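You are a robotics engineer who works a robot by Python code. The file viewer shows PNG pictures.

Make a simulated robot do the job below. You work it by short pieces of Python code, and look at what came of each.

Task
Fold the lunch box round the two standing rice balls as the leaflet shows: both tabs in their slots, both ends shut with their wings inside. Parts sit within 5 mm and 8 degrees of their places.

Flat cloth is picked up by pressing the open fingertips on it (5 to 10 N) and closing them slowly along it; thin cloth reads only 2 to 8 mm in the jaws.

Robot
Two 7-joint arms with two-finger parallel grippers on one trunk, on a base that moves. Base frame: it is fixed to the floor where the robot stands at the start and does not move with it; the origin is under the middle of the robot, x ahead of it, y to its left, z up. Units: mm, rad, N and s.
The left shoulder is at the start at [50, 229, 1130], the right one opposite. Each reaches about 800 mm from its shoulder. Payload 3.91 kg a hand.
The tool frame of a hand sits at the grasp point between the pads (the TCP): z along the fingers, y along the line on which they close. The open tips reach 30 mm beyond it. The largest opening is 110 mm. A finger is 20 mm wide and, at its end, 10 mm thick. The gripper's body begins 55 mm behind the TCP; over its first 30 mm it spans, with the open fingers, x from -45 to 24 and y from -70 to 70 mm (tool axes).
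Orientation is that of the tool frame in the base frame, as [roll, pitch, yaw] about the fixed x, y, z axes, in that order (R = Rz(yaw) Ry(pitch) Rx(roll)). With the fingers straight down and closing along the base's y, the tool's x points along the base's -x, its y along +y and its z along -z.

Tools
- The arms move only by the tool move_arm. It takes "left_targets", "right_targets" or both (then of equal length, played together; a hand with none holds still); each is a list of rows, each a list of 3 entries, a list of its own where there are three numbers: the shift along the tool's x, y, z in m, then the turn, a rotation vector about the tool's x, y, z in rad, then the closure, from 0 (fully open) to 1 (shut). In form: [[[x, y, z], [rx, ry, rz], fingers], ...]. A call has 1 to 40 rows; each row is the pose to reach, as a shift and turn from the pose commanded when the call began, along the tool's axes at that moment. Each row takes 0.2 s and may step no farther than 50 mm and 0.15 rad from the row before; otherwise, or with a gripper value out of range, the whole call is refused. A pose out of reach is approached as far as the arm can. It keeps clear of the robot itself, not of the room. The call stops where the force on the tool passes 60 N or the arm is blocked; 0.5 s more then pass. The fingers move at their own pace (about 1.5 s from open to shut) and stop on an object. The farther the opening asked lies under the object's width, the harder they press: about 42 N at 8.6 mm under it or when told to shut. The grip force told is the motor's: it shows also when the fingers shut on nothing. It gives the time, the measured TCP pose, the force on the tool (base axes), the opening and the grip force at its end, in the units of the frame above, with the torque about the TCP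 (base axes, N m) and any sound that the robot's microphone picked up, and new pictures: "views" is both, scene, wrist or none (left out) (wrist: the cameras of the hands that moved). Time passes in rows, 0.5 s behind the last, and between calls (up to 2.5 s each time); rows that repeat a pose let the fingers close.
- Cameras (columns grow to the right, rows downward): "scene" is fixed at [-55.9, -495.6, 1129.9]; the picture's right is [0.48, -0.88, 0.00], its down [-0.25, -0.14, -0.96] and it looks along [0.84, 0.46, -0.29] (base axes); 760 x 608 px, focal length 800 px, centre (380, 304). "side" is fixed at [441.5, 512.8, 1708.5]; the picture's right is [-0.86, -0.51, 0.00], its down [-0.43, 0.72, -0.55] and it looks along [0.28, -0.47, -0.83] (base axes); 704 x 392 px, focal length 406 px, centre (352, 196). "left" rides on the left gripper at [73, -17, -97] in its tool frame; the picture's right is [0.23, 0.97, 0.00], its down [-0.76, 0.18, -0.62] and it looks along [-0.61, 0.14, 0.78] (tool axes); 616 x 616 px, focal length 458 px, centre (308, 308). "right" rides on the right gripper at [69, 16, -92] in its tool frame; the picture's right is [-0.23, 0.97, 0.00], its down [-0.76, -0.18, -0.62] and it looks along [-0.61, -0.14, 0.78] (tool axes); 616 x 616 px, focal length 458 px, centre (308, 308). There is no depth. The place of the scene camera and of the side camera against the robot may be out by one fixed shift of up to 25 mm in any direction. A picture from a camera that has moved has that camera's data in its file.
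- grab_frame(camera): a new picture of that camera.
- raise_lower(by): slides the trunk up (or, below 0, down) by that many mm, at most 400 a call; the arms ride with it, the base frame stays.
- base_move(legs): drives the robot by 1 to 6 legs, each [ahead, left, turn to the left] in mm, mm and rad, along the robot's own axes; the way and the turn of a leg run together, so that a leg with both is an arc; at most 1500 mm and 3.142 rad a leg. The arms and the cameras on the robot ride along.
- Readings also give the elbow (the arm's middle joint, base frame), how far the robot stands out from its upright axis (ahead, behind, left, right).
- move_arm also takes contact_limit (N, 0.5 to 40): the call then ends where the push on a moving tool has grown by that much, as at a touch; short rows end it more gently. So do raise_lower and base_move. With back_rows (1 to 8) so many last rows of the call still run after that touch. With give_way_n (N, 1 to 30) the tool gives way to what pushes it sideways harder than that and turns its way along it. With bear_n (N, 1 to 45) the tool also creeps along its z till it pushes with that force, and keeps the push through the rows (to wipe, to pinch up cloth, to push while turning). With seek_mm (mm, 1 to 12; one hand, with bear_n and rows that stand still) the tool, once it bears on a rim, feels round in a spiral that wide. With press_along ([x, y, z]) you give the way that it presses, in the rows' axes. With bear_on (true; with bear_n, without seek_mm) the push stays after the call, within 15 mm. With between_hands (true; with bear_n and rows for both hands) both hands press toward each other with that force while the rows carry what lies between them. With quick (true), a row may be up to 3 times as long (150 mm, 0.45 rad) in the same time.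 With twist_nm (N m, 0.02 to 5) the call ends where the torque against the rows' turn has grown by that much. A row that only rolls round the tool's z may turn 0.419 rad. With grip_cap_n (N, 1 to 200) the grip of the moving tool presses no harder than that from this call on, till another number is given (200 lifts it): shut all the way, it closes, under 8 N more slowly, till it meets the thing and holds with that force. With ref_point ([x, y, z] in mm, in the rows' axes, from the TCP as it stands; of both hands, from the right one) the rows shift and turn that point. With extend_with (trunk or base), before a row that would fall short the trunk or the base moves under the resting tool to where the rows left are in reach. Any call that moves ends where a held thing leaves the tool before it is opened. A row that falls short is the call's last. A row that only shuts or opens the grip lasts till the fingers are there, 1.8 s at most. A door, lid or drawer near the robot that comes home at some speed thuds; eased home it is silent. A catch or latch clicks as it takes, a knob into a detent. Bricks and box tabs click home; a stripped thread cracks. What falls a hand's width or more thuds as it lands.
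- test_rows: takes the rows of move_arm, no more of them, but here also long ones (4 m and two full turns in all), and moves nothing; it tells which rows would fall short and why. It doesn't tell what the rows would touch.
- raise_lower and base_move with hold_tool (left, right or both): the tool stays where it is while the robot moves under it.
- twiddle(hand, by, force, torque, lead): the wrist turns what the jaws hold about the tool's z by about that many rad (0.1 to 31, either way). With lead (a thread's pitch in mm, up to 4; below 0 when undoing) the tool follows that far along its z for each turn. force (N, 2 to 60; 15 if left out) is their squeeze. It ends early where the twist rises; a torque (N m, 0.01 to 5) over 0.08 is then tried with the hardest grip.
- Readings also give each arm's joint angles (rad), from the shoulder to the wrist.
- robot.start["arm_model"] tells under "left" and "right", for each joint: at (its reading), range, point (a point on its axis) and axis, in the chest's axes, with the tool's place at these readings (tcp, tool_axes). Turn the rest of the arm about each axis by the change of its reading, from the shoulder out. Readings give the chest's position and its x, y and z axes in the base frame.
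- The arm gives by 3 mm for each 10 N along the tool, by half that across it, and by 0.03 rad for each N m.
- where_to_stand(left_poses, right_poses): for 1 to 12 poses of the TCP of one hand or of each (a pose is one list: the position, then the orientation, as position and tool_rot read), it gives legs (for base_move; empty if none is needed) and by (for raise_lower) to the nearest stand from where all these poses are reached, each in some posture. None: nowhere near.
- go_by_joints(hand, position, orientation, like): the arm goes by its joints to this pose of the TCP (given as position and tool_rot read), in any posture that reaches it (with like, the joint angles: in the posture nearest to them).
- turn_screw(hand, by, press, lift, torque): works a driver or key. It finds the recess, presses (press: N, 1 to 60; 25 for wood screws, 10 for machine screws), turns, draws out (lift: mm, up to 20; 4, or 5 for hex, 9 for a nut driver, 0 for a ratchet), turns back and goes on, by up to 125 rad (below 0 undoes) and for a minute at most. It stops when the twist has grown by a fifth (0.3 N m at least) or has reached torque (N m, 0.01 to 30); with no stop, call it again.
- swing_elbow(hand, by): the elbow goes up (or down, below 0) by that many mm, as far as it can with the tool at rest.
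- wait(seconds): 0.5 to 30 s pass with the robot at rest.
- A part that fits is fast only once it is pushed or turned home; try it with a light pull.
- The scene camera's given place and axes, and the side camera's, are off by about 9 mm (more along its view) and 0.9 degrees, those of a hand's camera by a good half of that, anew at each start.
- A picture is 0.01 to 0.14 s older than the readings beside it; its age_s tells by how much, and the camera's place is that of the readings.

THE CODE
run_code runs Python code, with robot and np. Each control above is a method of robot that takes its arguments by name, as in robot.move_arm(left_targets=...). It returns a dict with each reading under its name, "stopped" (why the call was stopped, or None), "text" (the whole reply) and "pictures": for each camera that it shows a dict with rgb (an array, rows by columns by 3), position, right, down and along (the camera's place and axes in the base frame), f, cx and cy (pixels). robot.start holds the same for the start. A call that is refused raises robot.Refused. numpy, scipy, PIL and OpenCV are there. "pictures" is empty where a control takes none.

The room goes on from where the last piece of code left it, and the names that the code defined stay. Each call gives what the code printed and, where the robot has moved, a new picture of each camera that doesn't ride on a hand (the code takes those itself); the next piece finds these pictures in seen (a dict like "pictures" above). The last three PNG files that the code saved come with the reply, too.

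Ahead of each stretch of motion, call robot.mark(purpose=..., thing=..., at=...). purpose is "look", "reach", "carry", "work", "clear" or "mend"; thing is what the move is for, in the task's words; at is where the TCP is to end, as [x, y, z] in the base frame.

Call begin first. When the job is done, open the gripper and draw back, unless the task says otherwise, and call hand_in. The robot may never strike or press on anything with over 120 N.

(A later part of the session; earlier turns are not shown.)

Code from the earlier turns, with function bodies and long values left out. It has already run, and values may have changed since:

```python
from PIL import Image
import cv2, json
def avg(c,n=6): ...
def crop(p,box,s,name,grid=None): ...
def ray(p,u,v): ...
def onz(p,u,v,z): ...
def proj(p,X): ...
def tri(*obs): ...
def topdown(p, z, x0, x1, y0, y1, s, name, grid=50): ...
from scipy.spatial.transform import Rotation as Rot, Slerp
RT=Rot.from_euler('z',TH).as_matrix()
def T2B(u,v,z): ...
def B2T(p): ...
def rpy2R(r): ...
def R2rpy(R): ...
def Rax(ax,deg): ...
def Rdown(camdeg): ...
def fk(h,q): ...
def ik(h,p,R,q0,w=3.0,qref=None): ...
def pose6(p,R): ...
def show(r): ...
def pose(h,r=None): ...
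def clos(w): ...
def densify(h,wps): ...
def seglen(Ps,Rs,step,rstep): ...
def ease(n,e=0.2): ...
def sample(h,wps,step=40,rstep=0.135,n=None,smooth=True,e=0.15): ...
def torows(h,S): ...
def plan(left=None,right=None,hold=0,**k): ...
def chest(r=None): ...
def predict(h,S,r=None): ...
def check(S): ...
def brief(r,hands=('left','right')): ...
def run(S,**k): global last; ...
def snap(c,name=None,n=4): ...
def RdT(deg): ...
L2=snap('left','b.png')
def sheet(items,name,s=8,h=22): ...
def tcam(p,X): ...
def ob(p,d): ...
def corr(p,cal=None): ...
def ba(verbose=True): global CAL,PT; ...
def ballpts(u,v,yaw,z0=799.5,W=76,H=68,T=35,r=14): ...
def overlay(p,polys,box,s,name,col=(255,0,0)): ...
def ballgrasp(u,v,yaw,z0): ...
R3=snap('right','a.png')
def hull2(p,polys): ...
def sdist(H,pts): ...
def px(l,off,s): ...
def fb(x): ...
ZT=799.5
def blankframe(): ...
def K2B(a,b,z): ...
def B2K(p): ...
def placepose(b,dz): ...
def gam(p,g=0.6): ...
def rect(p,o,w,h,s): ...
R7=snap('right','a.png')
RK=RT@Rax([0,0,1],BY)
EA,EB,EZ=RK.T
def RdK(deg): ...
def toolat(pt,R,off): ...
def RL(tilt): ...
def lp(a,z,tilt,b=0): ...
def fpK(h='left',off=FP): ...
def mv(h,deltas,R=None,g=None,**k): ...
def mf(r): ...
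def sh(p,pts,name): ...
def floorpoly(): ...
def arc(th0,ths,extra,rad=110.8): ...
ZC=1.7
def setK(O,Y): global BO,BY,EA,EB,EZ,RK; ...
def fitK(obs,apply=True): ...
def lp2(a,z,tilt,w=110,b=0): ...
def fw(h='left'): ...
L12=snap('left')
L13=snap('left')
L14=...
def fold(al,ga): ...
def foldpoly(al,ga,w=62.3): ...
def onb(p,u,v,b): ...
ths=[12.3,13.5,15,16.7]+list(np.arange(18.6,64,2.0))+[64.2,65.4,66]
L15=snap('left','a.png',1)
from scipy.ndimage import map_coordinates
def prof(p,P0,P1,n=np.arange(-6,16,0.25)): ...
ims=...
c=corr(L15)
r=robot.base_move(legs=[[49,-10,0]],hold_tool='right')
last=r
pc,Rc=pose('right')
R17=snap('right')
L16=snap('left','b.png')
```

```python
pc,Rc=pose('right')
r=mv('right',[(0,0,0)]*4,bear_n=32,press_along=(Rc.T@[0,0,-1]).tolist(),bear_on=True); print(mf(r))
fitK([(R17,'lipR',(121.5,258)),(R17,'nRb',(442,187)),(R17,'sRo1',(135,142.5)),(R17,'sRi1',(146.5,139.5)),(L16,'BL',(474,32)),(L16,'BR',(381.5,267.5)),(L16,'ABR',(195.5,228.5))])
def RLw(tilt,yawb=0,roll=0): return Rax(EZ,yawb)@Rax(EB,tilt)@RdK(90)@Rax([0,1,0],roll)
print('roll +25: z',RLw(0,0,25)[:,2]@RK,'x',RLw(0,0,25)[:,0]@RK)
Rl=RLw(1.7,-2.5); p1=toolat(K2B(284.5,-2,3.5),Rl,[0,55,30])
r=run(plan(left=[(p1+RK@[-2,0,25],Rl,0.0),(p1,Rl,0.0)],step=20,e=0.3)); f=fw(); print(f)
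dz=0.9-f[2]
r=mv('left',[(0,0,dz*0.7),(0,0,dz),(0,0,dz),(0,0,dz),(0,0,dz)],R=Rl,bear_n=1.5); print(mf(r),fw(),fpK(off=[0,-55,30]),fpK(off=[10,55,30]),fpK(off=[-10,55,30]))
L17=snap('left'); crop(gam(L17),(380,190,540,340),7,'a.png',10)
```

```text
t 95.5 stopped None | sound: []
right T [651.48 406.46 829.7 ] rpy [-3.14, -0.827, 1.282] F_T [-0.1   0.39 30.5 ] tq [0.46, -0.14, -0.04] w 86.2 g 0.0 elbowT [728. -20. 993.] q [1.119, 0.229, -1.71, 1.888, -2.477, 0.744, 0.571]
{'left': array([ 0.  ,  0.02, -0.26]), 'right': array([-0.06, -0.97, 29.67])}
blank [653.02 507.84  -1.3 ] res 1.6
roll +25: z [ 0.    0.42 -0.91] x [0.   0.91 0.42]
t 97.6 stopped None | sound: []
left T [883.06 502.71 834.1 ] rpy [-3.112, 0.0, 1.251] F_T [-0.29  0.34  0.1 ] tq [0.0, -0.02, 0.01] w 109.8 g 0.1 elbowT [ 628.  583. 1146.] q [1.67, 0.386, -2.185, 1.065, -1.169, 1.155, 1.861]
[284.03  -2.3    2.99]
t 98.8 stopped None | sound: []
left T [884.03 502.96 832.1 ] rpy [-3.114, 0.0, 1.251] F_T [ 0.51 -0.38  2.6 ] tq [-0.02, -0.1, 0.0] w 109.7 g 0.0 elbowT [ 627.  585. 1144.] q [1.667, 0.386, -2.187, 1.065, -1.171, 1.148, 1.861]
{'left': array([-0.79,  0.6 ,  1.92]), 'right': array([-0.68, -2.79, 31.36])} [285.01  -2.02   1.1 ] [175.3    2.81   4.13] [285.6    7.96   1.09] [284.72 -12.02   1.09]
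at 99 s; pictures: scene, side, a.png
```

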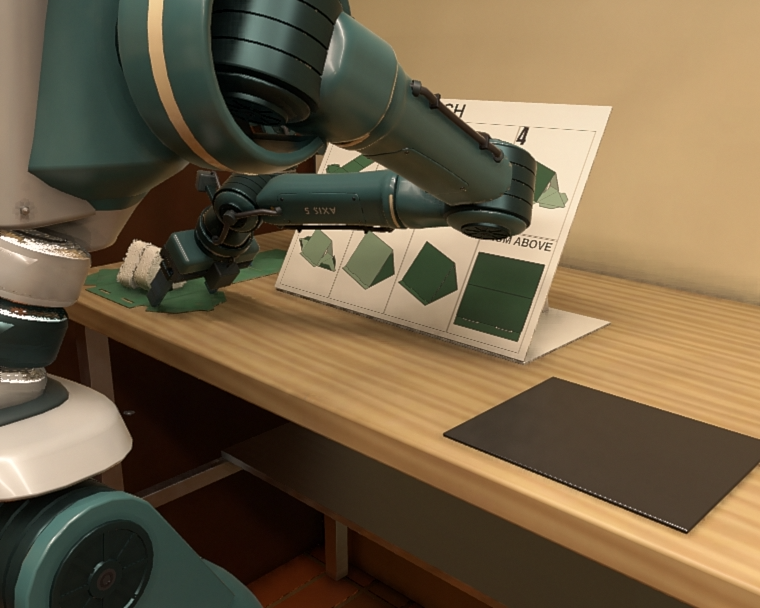

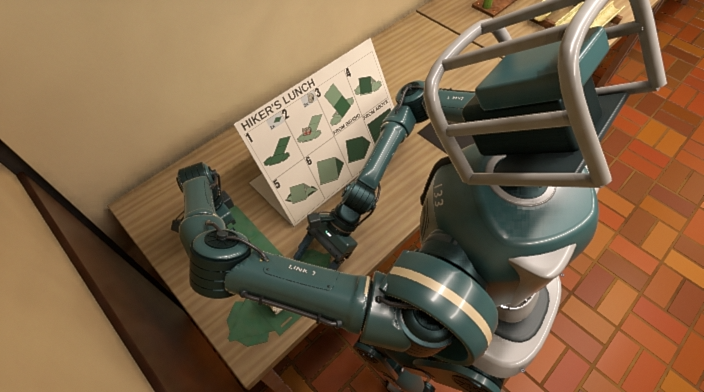

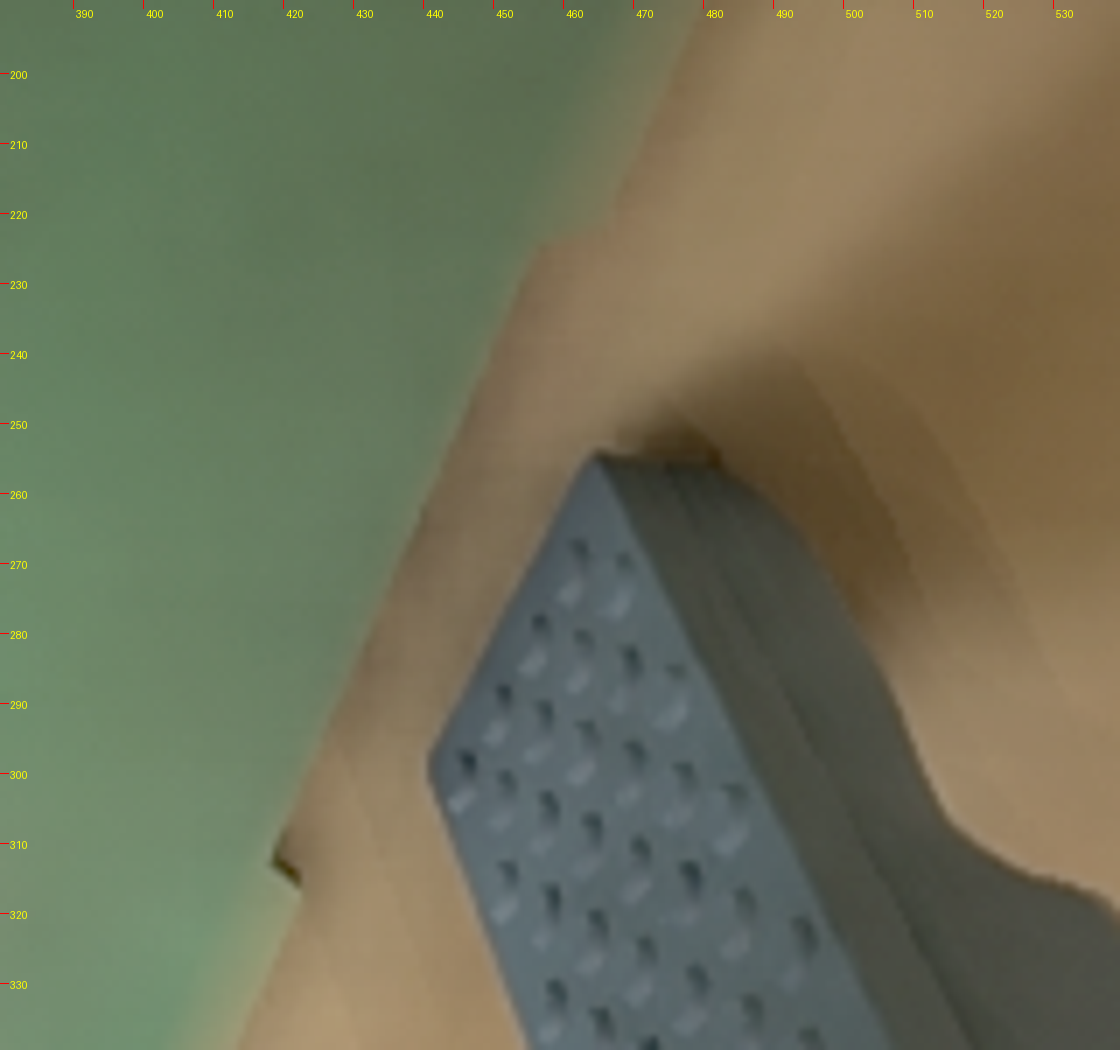

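```python
r=mv('left',[(0,0,0)],g=clos(78),grip_cap_n=3.3); print(fw(),np.array(r['left_ft_force'])@RK,r['right_width'])
p,Rc=pose('left'); w=r['left_width']; off=np.array([10,w/2,30]); piv=p+Rc@off
S=[]
for a,dz in zip([1,2.5,4.5,7,9.5,12,14.5,17,19.5,22,24,25.3,26],[0.3,0.5,0.7,0.8,0.9,1,1,1,1,1,1,1,1]):
    R=Rc@Rax([0,1,0],-a); S.append((piv+[0,0,dz]-R@off,R,clos(78)))
robot.mark(purpose='work',thing='lunch box roof panel, lift its edge',at=S[-1][0].tolist())
if 85<w<104:
    r=run({'left':S}); w=r['left_width']; print(fpK(off=[10,w/2,30]),fpK(off=[-10,w/2,30]),fpK(off=[10,-w/2,30]),np.array(r['left_ft_force'])@RK)
L18=snap('left','b.png',2); crop(gam(L18),(370,190,530,340),7,'a.png',10)
```

```text
t 104.0 stopped None | sound: []
left T [886.67 503.13 831.9 ] rpy [-3.12, -0.003, 1.257] F_T [ 4.73 -0.33  0.8 ] tq [-0.07, -0.17, 0.05] w 92.8 g 2.3 elbowT [ 629.  583. 1146.] q [1.665, 0.38, -2.185, 1.056, -1.173, 1.147, 1.864]
[279.41  -1.07   1.41] [ 4.74 -0.22  0.8 ] 79.3
t 107.1 stopped None | sound: []
left T [888.55 517.04 833.1 ] rpy [-3.122, 0.45, 1.27] F_T [ 9.09  0.39 -1.2 ] tq [-0.02, -0.21, 0.15] w 83.4 g 4.3 elbowT [ 610.  602. 1097.] q [1.491, 0.483, -1.932, 0.798, -0.862, 1.276, 1.456]
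[276.24   9.11   1.51] [275.79  -8.9   10.21] [192.9   11.91   2.98] [ 9.08  0.59 -1.2 ]
at 107 s; pictures: scene, side, b.png, a.png
```

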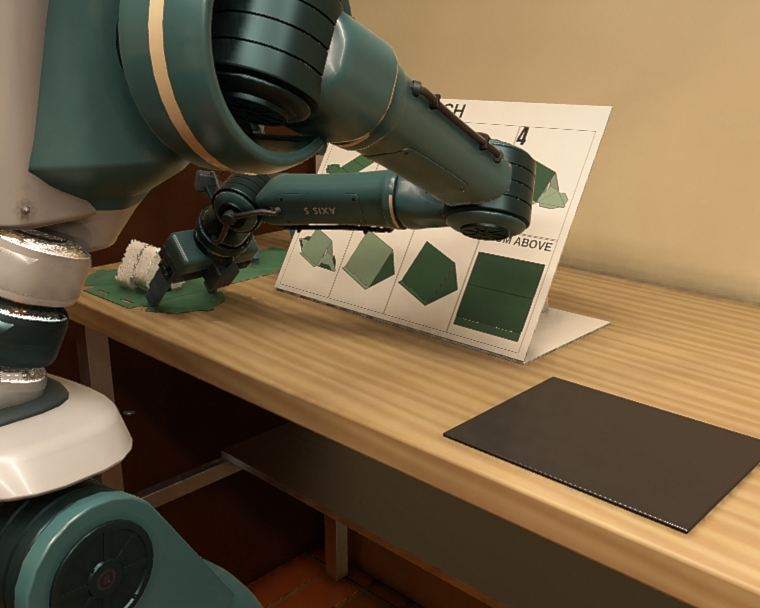

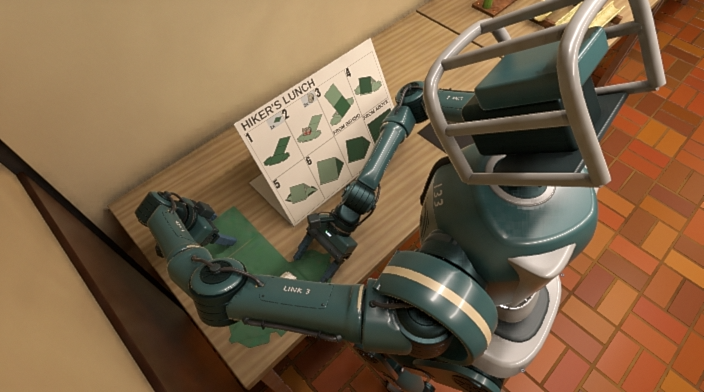

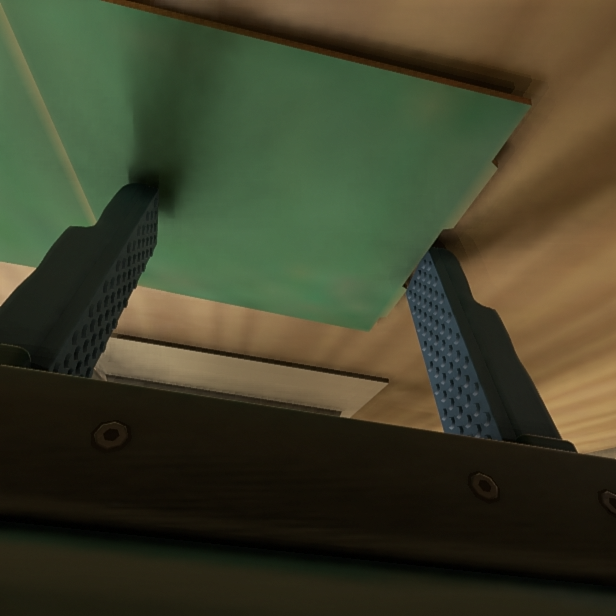

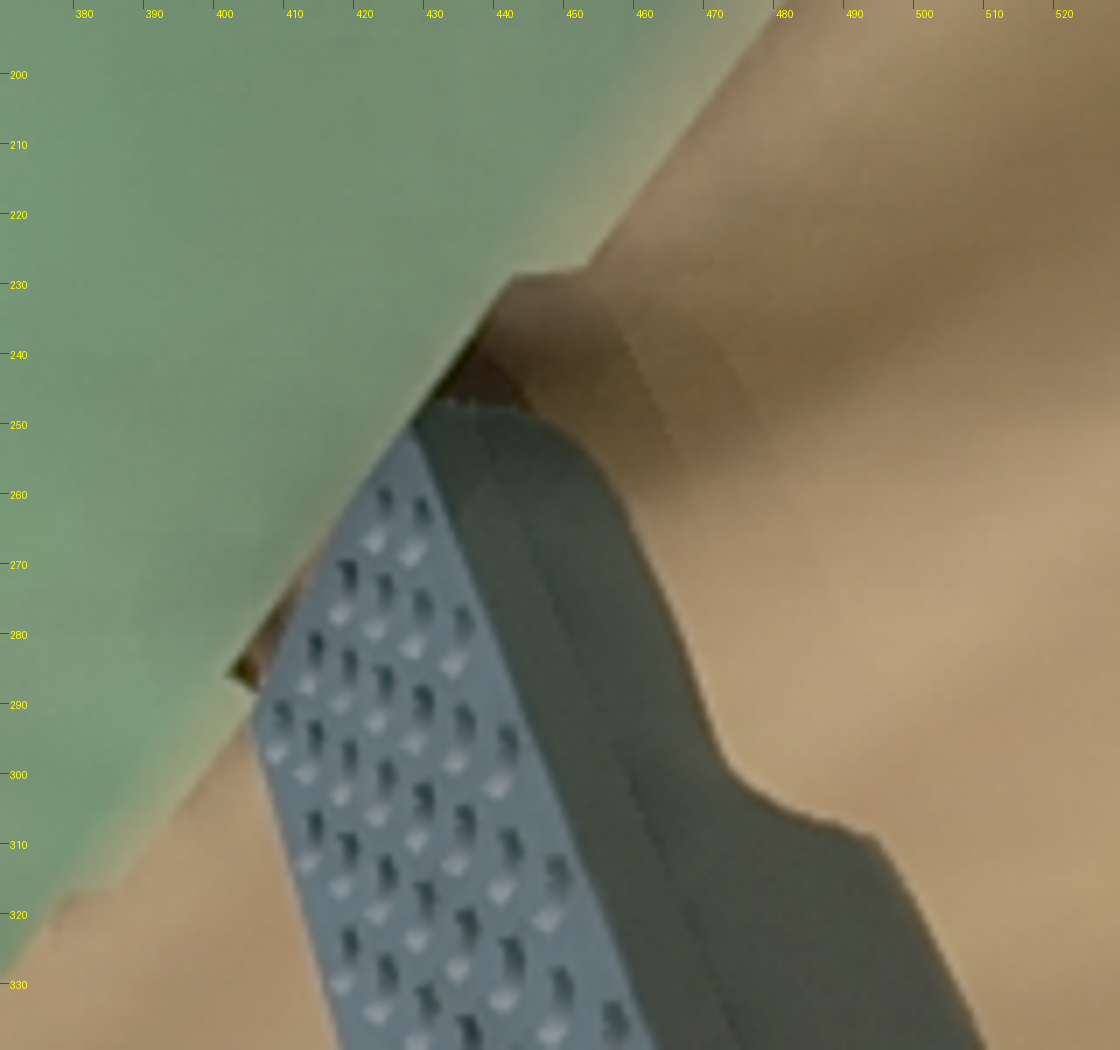

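```python
R18=snap('right',None,1)
def ona(p,u,v,a):
    o,d=ray(corr(p),u,v); ok=B2K(o); dk=d@RK; return ok+dk*(a-ok[0])/dk[0]
def edgefit(p,uvL,uvR,W=124.4):
    f=lambda z:np.linalg.norm(onz(corr(p),*uvL,ZT+z)-onz(corr(p),*uvR,ZT+z))-W
    from scipy.optimize import brentq
    z=brentq(f,-20,B2K(p['position'])[2]-15); return B2K(onz(corr(p),*uvL,ZT+z)),B2K(onz(corr(p),*uvR,ZT+z))
print(edgefit(L18,(531.5,104),(368.5,330))); print(mf(last), last['right_ft_force'], last['right_width'])
overlay(gam(R18),floorpoly(),(60,0,616,300),2.2,'a.png')
crop(gam(L18),(430,50,560,180),8,'b.png',10)
```

```text
(array([272.98,  67.79,   3.84]), array([275.29, -56.59,   3.84]))
{} [-3.0, -2.5, 31.0] 79.4
at 107 s; pictures: a.png, b.png
```

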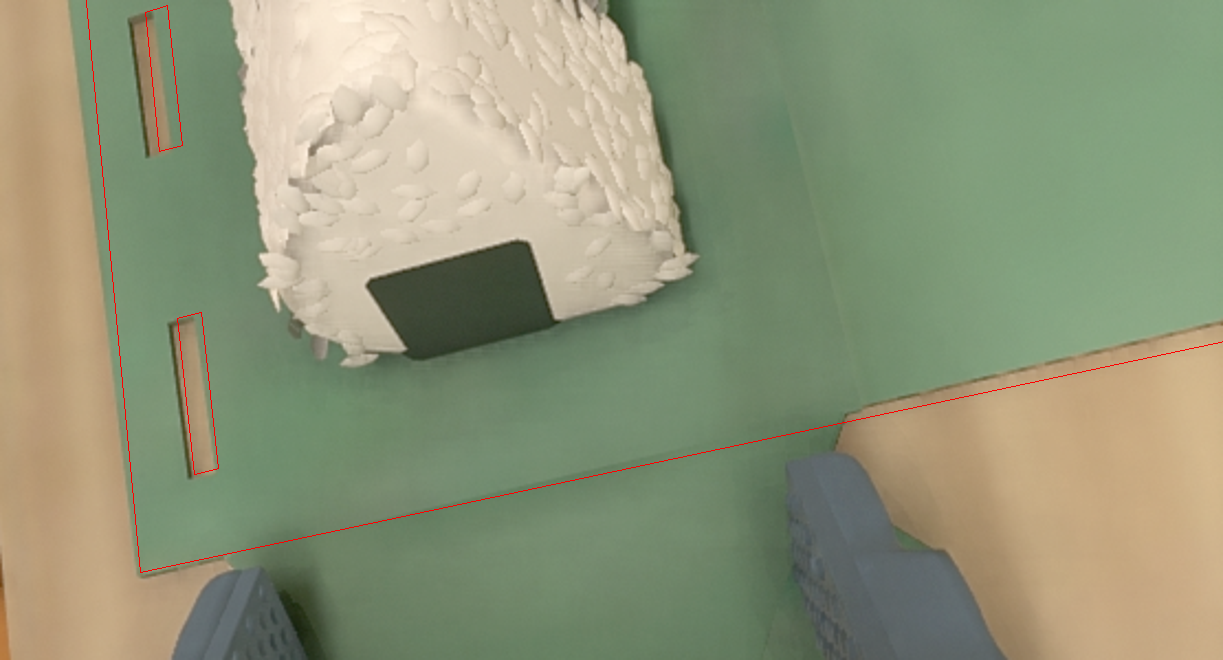

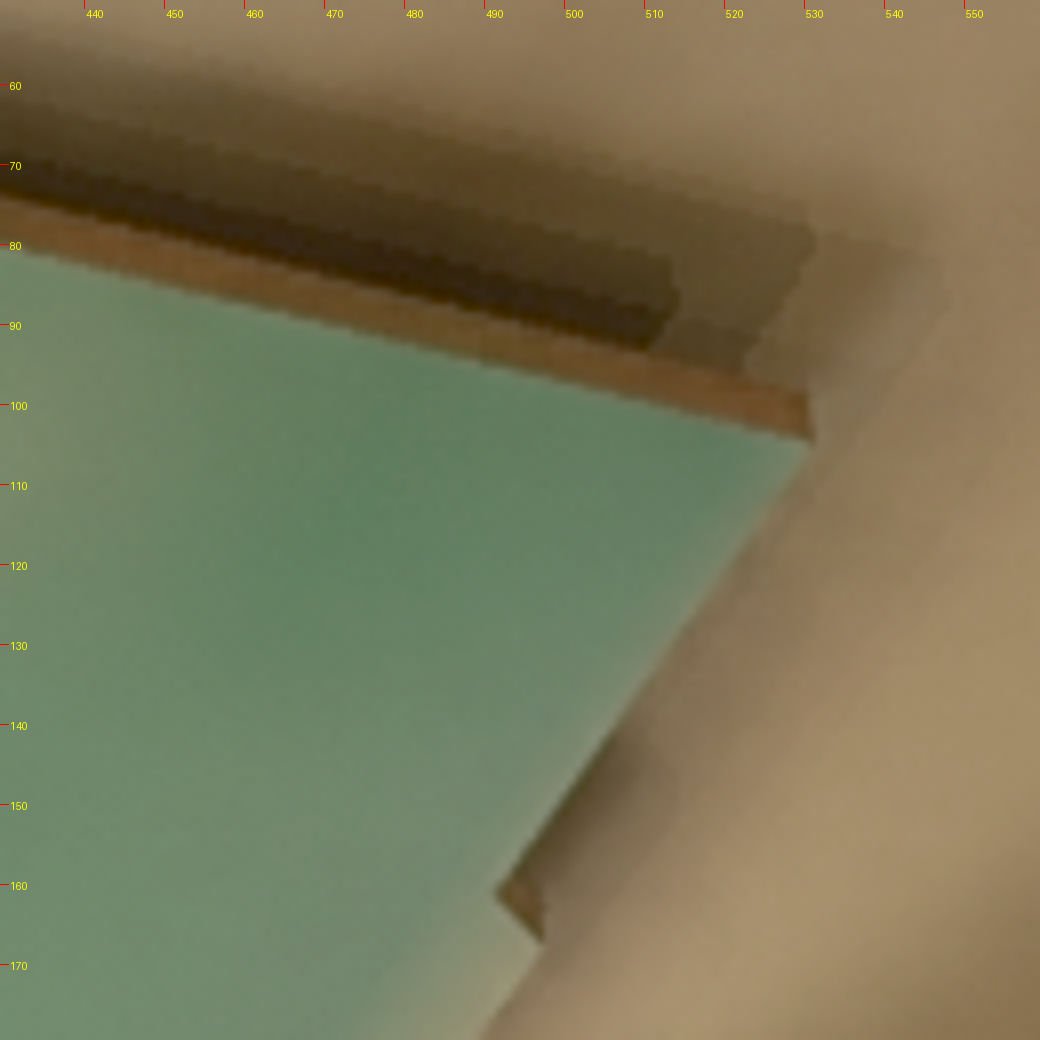

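```python
c=corr(L18); Pt=edgefit(L18,(531.5,104),(368.5,330))[0]; print('thickness',Pt[2]-onb(L18,530.3,98.3,Pt[1])[2])
def lowc(): w=last['left_width']; return fpK(off=[10,w/2,30])
th=0.5; shots=[]
for tgt in (10,17,24):
    n=int(np.ceil((tgt-th)/1.4)); ths=th+(tgt-th)*ease(n,0.25)
    r=mv('left',arc(th,ths,[0]*n,rad=110),g=clos(70)); th=tgt
    F=np.array(r['left_ft_force'])@RK; print(tgt,lowc(),F)
    p=snap('left',None,1); shots.append(p)
    if F[0]<2: break
Image.fromarray(np.hstack([np.array(Image.fromarray(gam(p)['rgb']).crop((385,215,465,315)).resize((480,600),Image.BICUBIC)) for p in shots])).save('a.png')
Image.fromarray(shots[-1]['rgb']).save('b.png'); L19=shots[-1]
```

```text
thickness 1.7095122890907248
t 109.6 stopped None | sound: []
left T [884.2  517.47 850.9 ] rpy [-3.114, 0.453, 1.262] F_T [-0.67 -0.59  0.3 ] tq [-0.02, 0.01, -0.03] w 69.5 g 0.1 elbowT [ 610.  610. 1110.] q [1.524, 0.504, -1.932, 0.838, -0.866, 1.302, 1.475]
10 [264.64   9.19  19.2 ] [-0.66 -0.6   0.3 ]
at 110 s; pictures: scene, side, a.png, b.png
```

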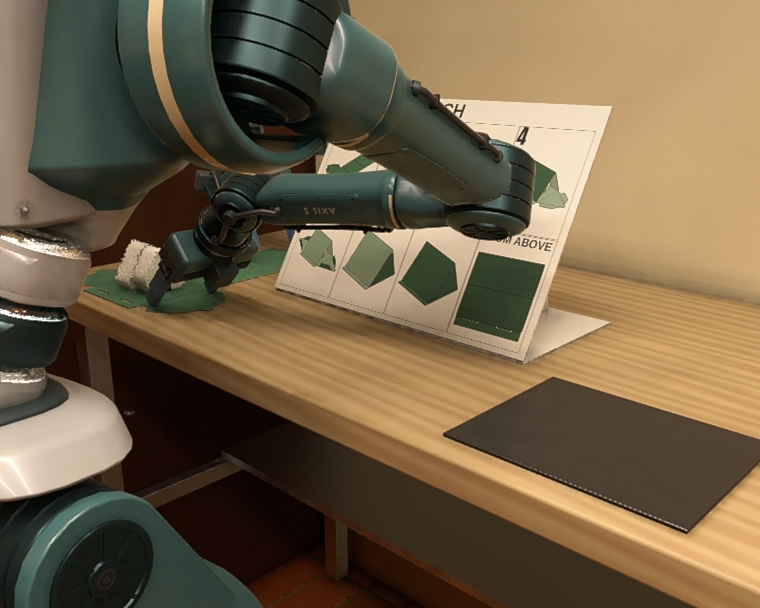

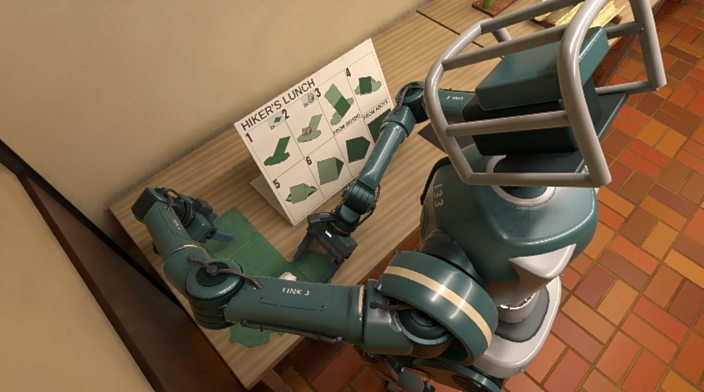

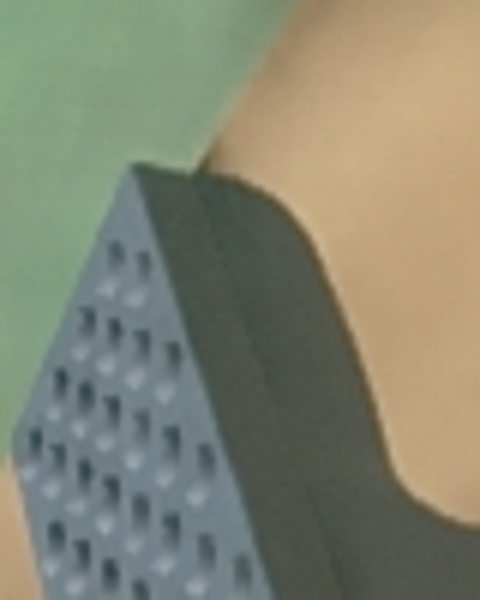

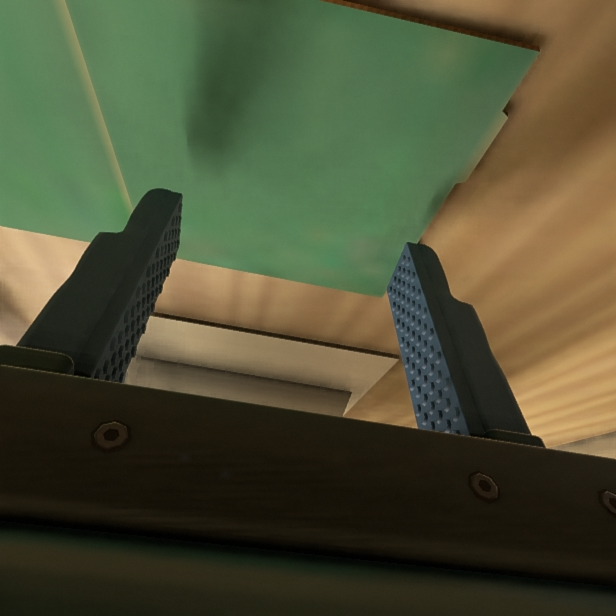

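```python
print(np.array(last['right_ft_force'])@RK,last['right_torque'])
r=robot.wait(seconds=1.5); last=r; print(mf(r),r['right_torque'])
pc,Rc=pose('right'); print([B2K(pc+Rc@[-10,s*45,30]) for s in(1,-1)])
R19=snap('right'); L19=snap('left')
overlay(gam(R19),floorpoly(),(60,0,616,300),2.2,'a.png')
print(edgefit(L19,(539.5,50),(382.5,296)))
```

```text
[-2.12 -1.33 31.  ] [0.32, -0.17, 0.15]
{'left': array([ 0.11, -0.17, -0.14]), 'right': array([-2.17, -2.09, 30.84])} [0.35, -0.16, 0.13]
[array([ 45.68, -86.18,   1.36]), array([-44.31, -84.86,   1.4 ])]
(array([273.06,  66.17,   2.62]), array([276.12, -58.19,   2.62]))
at 111 s; pictures: scene, side, a.png
```

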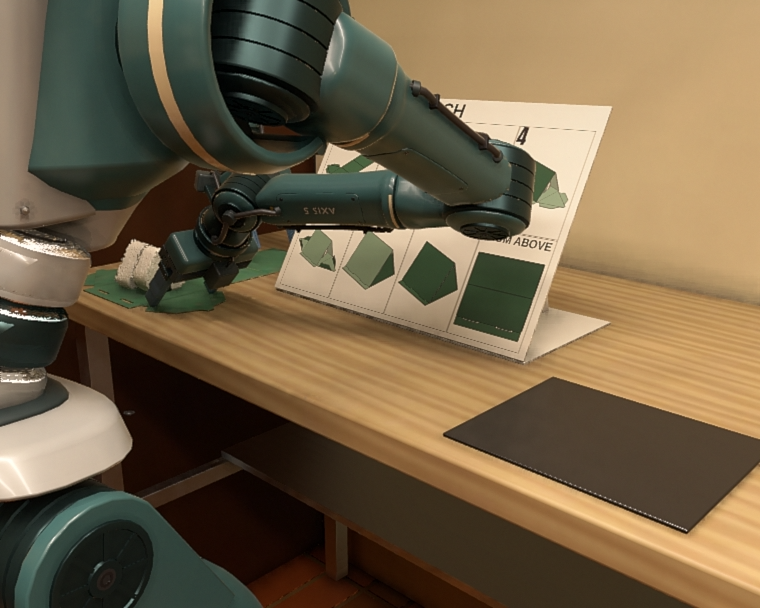

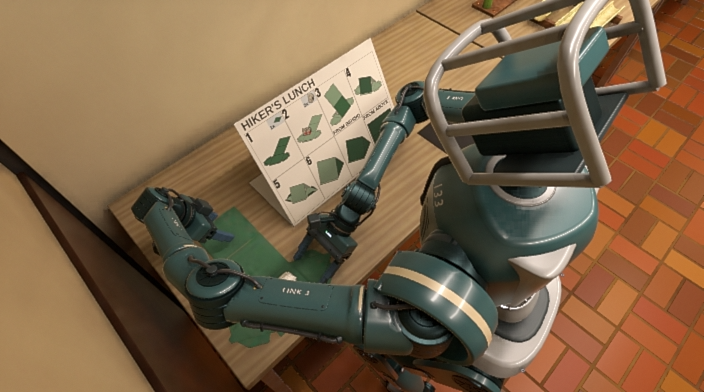

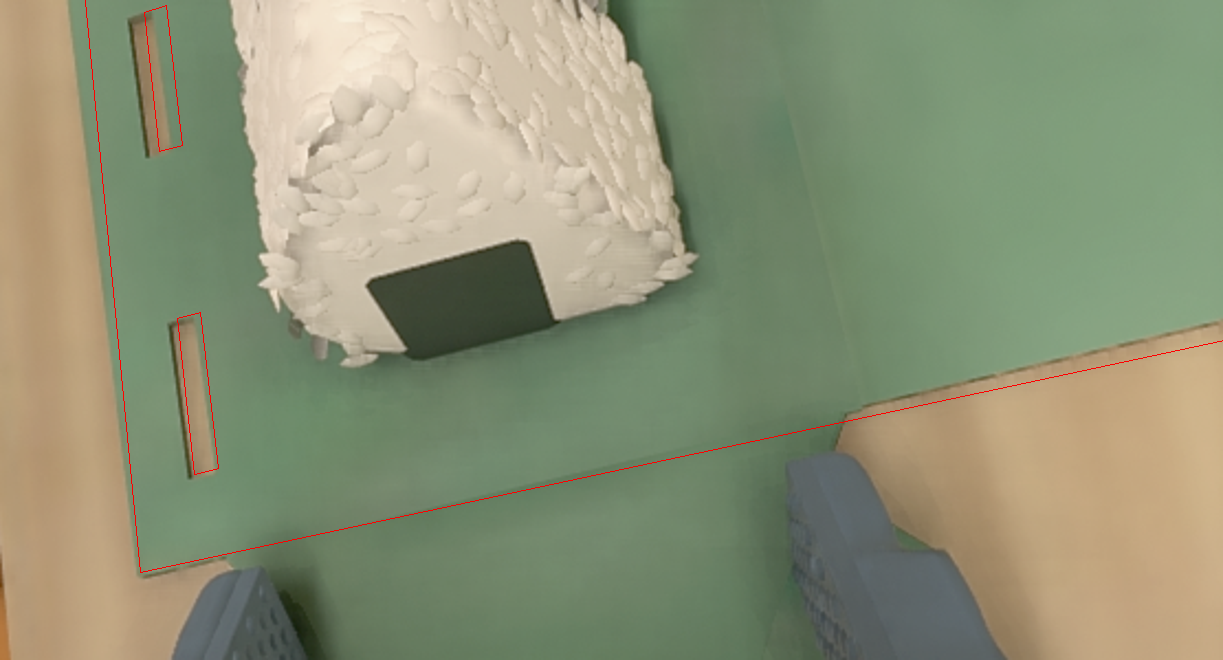

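```python
ZC=2.3
fitK([(R19,'lipR',(123.7,261)),(R19,'nRb',(444,188.5)),(R19,'sRo1',(136.5,147)),(R19,'sRi1',(148.3,143.5)),(L19,'BL',(539.5,50)),(L19,'BR',(382.5,296))])
topdown(corr(R7),800.2,520,620,380,580,5,'a.png',10); 
topdown(corr(L2),800.2,520,620,420,700,4,'b.png',10);
topdown(corr(R3),800.2,520,620,-300,-80,4,'c.png',10);
```

```text
blank [651.09 507.78  -0.49] res 1.8
at 111 s; pictures: a.png, b.png, c.png
```

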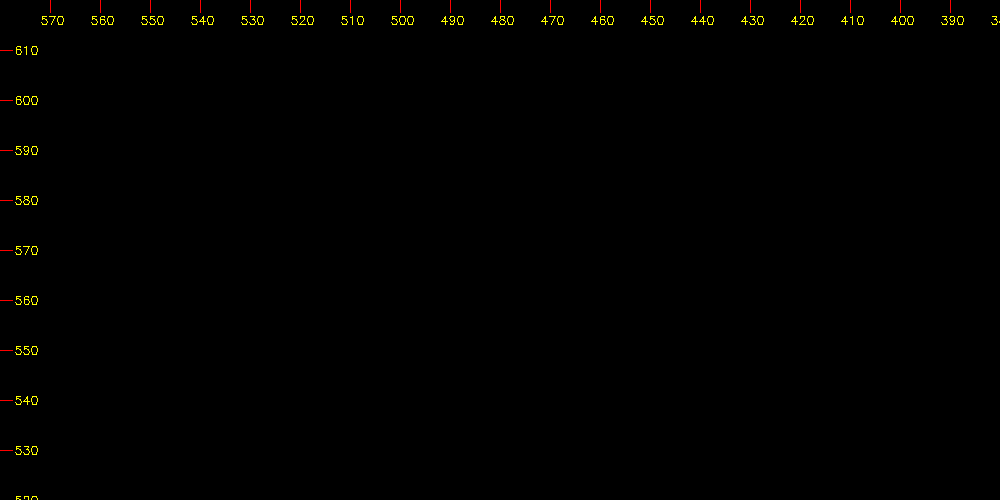

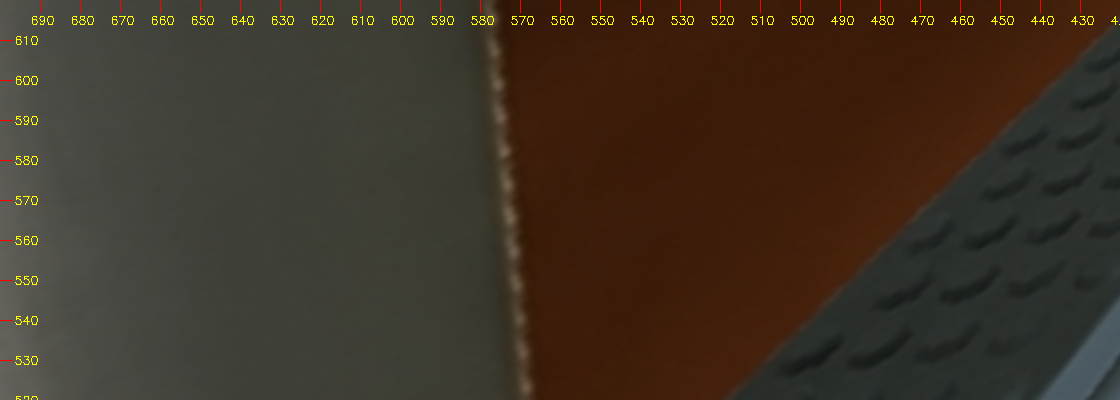

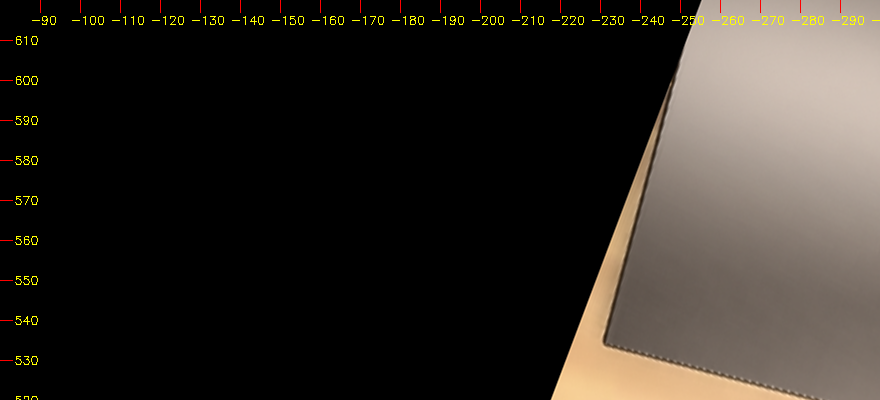

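```python
def topT(p,z,u0,u1,v0,v1,s,name=None,grid=10,polys=()):
    us=np.arange(u1,u0,-1/s); vs=np.arange(v1,v0,-1/s); U,V=np.meshgrid(us,vs,indexing='ij')
    X=np.stack([U,V,np.full_like(U,z)],-1)@RT.T; c=corr(p); uv=proj(c,X).astype(np.float32)
    uv[((X-c['position'])@c['along'])<1]=-10
    im=cv2.remap(p['rgb'],uv[...,0],uv[...,1],cv2.INTER_CUBIC)
    for x in range(int(np.ceil(u0/grid))*grid,int(u1),grid):
        r_=int((u1-x)*s); cv2.line(im,(0,r_),(12,r_),(255,0,0),1); cv2.putText(im,str(x),(14,r_+4),0,0.4,(255,255,0),1)
    for y in range(int(np.ceil(v0/grid))*grid,int(v1),grid):
        c_=int((v1-y)*s); cv2.line(im,(c_,0),(c_,12),(255,0,0),1); cv2.putText(im,str(y),(c_-10,24),0,0.4,(255,255,0),1)
    for P in polys:
        T=B2T(np.array(P)); cv2.polylines(im,[(np.c_[(v1-T[:,1])*s,(u1-T[:,0])*s]*16).astype(np.int32)],True,(255,0,0),1,cv2.LINE_AA,4)
    if name: Image.fromarray(im).save(name)
    return im
Image.fromarray(np.vstack([topT(R7,800.2,530,600,380,580,5),topT(L2,800.2,530,600,500,700,5),topT(R3,800.2,530,600,-290,-90,5)])).save('a.png')
PIV=K2B(27,-85,ZC); print('pivot',B2T(PIV))
def swing(a,b,rho): return PIV+Rax([0,0,1],rho)@(K2B(a,b,ZC)-PIV)
for rho in (0,30,45,60,75,90.2): print(rho,[B2T(swing(a,b,rho))[:2].round() for a,b in((0,0),(278,62),(278,-62),(0,-148),(0,148),(-70,62),(240,-62.5))])
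def pushpose(rho,a=240):
    lean=20*max(0,1-rho/35.)+4; yaw=rho*0.45
    R=Rax([0,0,1],yaw)@RLw(2.5,0,-lean); pt=swing(a,-62.5,rho); pt[2]=800.6
    return toolat(pt,R,[10,45,30]),R,clos(90)
path=[pushpose(r_) for r_ in range(-3,91,3)]
for q3 in (None,-2.5):
    rr=dict(last)
    if q3:
        c,C=chest(); p,R=pose('left'); q=np.array(last['left_joint angles']); qr=q.copy()
        for t in np.linspace(q[2],q3,12):
            qr=q.copy(); qr[2]=t; q,e=ik('left',C.T@(p-c),C.T@R,qr)
            for _ in range(3): qr=q.copy(); qr[2]=t; q,e=ik('left',C.T@(p-c),C.T@R,qr)
        rr['left_joint angles']=q; print('start',q,B2T(c+C@fk('left',q)[2][3]))
    o=predict('left',path,rr); print([x[0].round().tolist() for x in o[::6]],o[-1],max(x[1] for x in o))
```

```text
pivot [677.37 422.55 801.8 ]
0 [array([651., 508.]), array([930., 567.]), array([929., 443.]), array([650., 360.]), array([652., 656.]), array([582., 570.]), array([891., 443.])]
30 [array([612., 483.]), array([823., 674.]), array([884., 566.]), array([685., 354.]), array([539., 612.]), array([521., 503.]), array([852., 547.])]
45 [array([599., 464.]), array([753., 703.]), array([840., 615.]), array([702., 359.]), array([495., 570.]), array([505., 459.]), array([813., 588.])]
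60 [array([590., 442.]), array([678., 713.]), array([785., 651.]), array([718., 367.]), array([463., 517.]), array([501., 414.]), array([766., 618.])]
75 [array([588., 419.]), array([603., 704.]), array([722., 671.]), array([731., 380.]), array([446., 459.]), array([510., 368.]), array([713., 634.])]
90.2 [array([592., 396.]), array([532., 674.]), array([656., 674.]), array([740., 395.]), array([444., 397.]), array([530., 326.]), array([656., 636.])]
[[599.0, 622.0, 1118.0], [582.0, 640.0, 1143.0], [563.0, 655.0, 1167.0], [519.0, 687.0, 1175.0], [462.0, 714.0, 1176.0], [395.0, 731.0, 1162.0]] (array([ 383.54,  733.15, 1156.98]), np.float64(7.415438810068713e-05), array([ 2.08,  1.32, -2.52,  2.07, -1.61,  1.06,  2.76])) 0.0006369147857260664
start [ 1.71  0.38 -2.49  0.84 -0.32  1.18  1.29] [ 623.99  584.46 1153.01]
[[623.0, 577.0, 1184.0], [605.0, 600.0, 1200.0], [582.0, 624.0, 1209.0], [536.0, 667.0, 1207.0], [472.0, 706.0, 1195.0], [398.0, 730.0, 1168.0]] (array([ 385.77,  732.5 , 1161.46]), np.float64(8.185698044174085e-05), array([ 2.11,  1.3 , -2.57,  2.07, -1.6 ,  1.05,  2.76])) 0.000596991060310721
at 111 s; pictures: a.png
```

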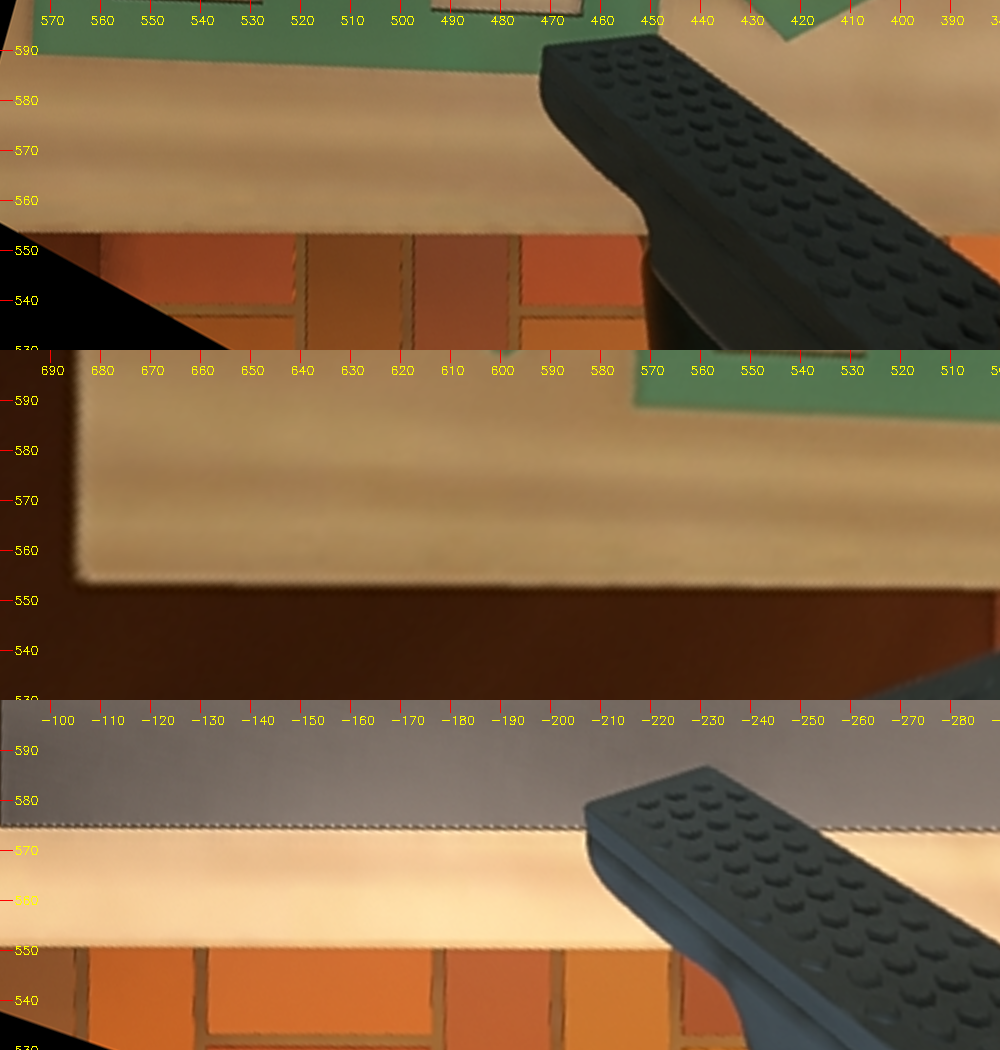

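```python
def baseT(r=None):
    x,y,h=(r or last)['robot x, y, heading']; return B2T([x,y,0])[:2],np.degrees(h)+14.5
def leg(du,dv,turn=0):
    h=last['robot x, y, heading'][2]+turn/2; d=Rax([0,0,1],-np.degrees(h))@T2B(du,dv,0); return [float(d[0]),float(d[1]),float(turn)]
print(baseT())
robot.mark(purpose='mend',thing='lunch box, swing its side over the table edge',at=(pose('left')[0]+T2B(-58,-55,0)).tolist())
r=robot.base_move(legs=[leg(-58,-55)],hold_tool='right'); last=r; brief(r); print(baseT())
APUSH=222
def pushpose(rho,gap=0,z=0.0):
    lean=20*max(0,1-max(rho,0)/35.)+4; yaw=max(rho,0)*0.4
    R=Rax([0,0,1],yaw)@RLw(2.8,0,-lean); pt=swing(APUSH,-62.5-gap,rho); pt[2]=800.5+z
    return toolat(pt,R,[10,40,30]),R,clos(80)
o=predict('left',[pushpose(0,8,5)]+[pushpose(r_) for r_ in range(0,91,3)]); print([x[0].round().tolist() for x in o[::6]],o[0],o[-1],max(x[1] for x in o))
p,R,_=pushpose(0,8,5); print([B2T(p+R@np.array(c)).round() for c in([-10,40,30],[-45,70,-55],[-70,40,-85],[-70,40,-130],[-55,0,-190])])
Rpin=Rax(EB,6)@Rax(EA,20)@RdK(90); ppin=toolat(PIV,Rpin,[-10,8,30]); print(predict('right',sample('right',[(ppin,Rpin)]))[-1])
```

```text
(array([353.77, 189.31]), np.float64(11.406027906293556))
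t 113.4 stopped None | sound: []
left T [825.89 463.35 850.6 ] rpy [-3.114, 0.453, 1.262] F_T [1.28 0.23 0.  ] tq [0.02, -0.02, -0.01] w 69.5 g 0.1 elbowT [ 550.  557. 1106.] q [1.527, 0.506, -1.932, 0.84, -0.866, 1.304, 1.477]
right T [652.61 407.69 829.5 ] rpy [3.139, -0.828, 1.28] F_T [ 1.12  0.08 30.5 ] tq [0.52, 0.0, -0.06] w 79.1 g 0.0 elbowT [ 680.  -23. 1014.] q [1.213, 0.077, -1.717, 1.56, -2.203, 0.606, 0.368]
(array([301.33, 136.08]), np.float64(11.463323685806637))
[[558.0, 543.0, 1105.0], [545.0, 563.0, 1119.0], [526.0, 584.0, 1142.0], [487.0, 617.0, 1154.0], [437.0, 647.0, 1163.0], [381.0, 668.0, 1163.0]] (array([ 558.48,  543.38, 1104.73]), np.float64(0.00011248691448589968), array([ 1.52,  0.45, -1.96,  0.85, -0.88,  1.25,  1.59])) (array([ 371.09,  670.15, 1161.33]), np.float64(7.21915291104735e-05), array([ 1.95,  1.18, -2.39,  1.77, -1.42,  1.06,  2.47])) 0.00011248691448589968
[array([873., 417., 814.]), array([907., 419., 904.]), array([879., 409., 943.]), array([881., 427., 984.]), array([ 844.,  466., 1035.])]
(array([ 661.76,   60.64, 1055.67]), np.float64(0.0002046798549601342), array([ 1.34, -0.21, -1.66,  1.11, -1.63,  1.09, -0.04]))
at 113 s; pictures: scene, side
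```

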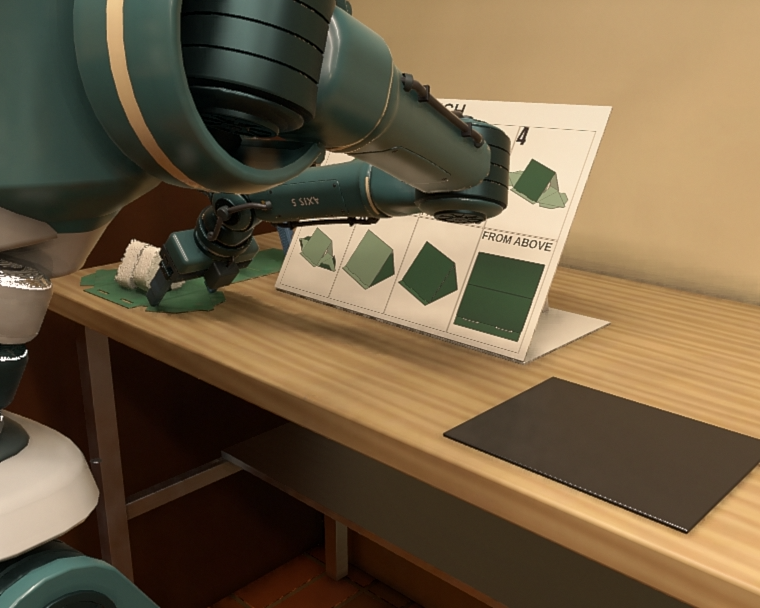

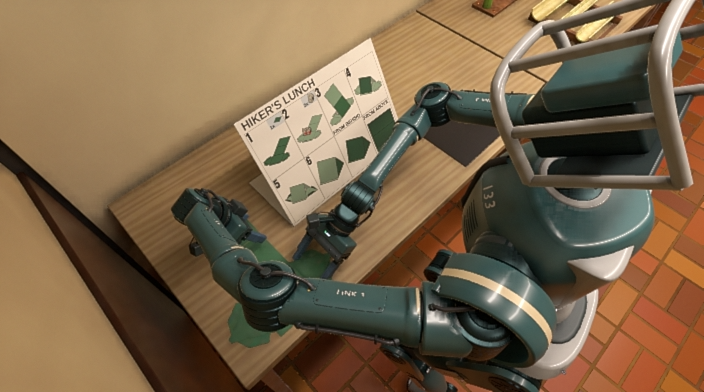

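```python
pc,Rc=pose('right'); pl,Rl0=pose('left')
Rm=Slerp([0,1],Rot.from_matrix([Rc,Rpin]))
pL,RLs,gL=pushpose(0,9,5)
robot.mark(purpose='reach',thing='lunch box, pivot on its right end and push on its long side',at=ppin.tolist())
S=plan(right=[(pc+[0,0,16],Rc,clos(70)),(ppin+[0,0,18],Rm(0.7).as_matrix(),clos(20)),(ppin+[0,0,12],Rpin,0.99)],left=[(pL+[0,0,8],RLs,gL),(pL,RLs,gL)],n=9,e=0.2)
r=run(S,grip_cap_n=200)
print('pin',B2K(pose('right')[0]+pose('right')[1]@[-10,8,30]),'left',fpK(off=[10,40,30]),fpK(off=[10,-40,30]))
L20=snap('left','a.png'); R20=snap('right','b.png')
```

```text
t 116.1 stopped None | sound: []
left T [834.15 438.21 838.9 ] rpy [-3.085, 0.421, 1.326] F_T [ 0.83 -0.82  0.3 ] tq [0.0, -0.02, 0.0] w 80.2 g 0.0 elbowT [ 562.  542. 1103.] q [1.518, 0.45, -1.948, 0.846, -0.883, 1.257, 1.588]
right T [675.03 421.23 834.  ] rpy [-3.034, -0.313, 1.268] F_T [ 3.96  2.26 12.  ] tq [0.07, -0.19, -0.03] w 0.0 g 32.8 elbowT [ 663.   68. 1061.] q [1.365, -0.23, -1.691, 1.075, -1.595, 1.101, -0.044]
pin [ 29.4  -86.6    2.23] left [221.94 -71.41   5.91] [142.05 -70.89  10.04]
at 116 s; pictures: scene, side, a.png, b.png
```

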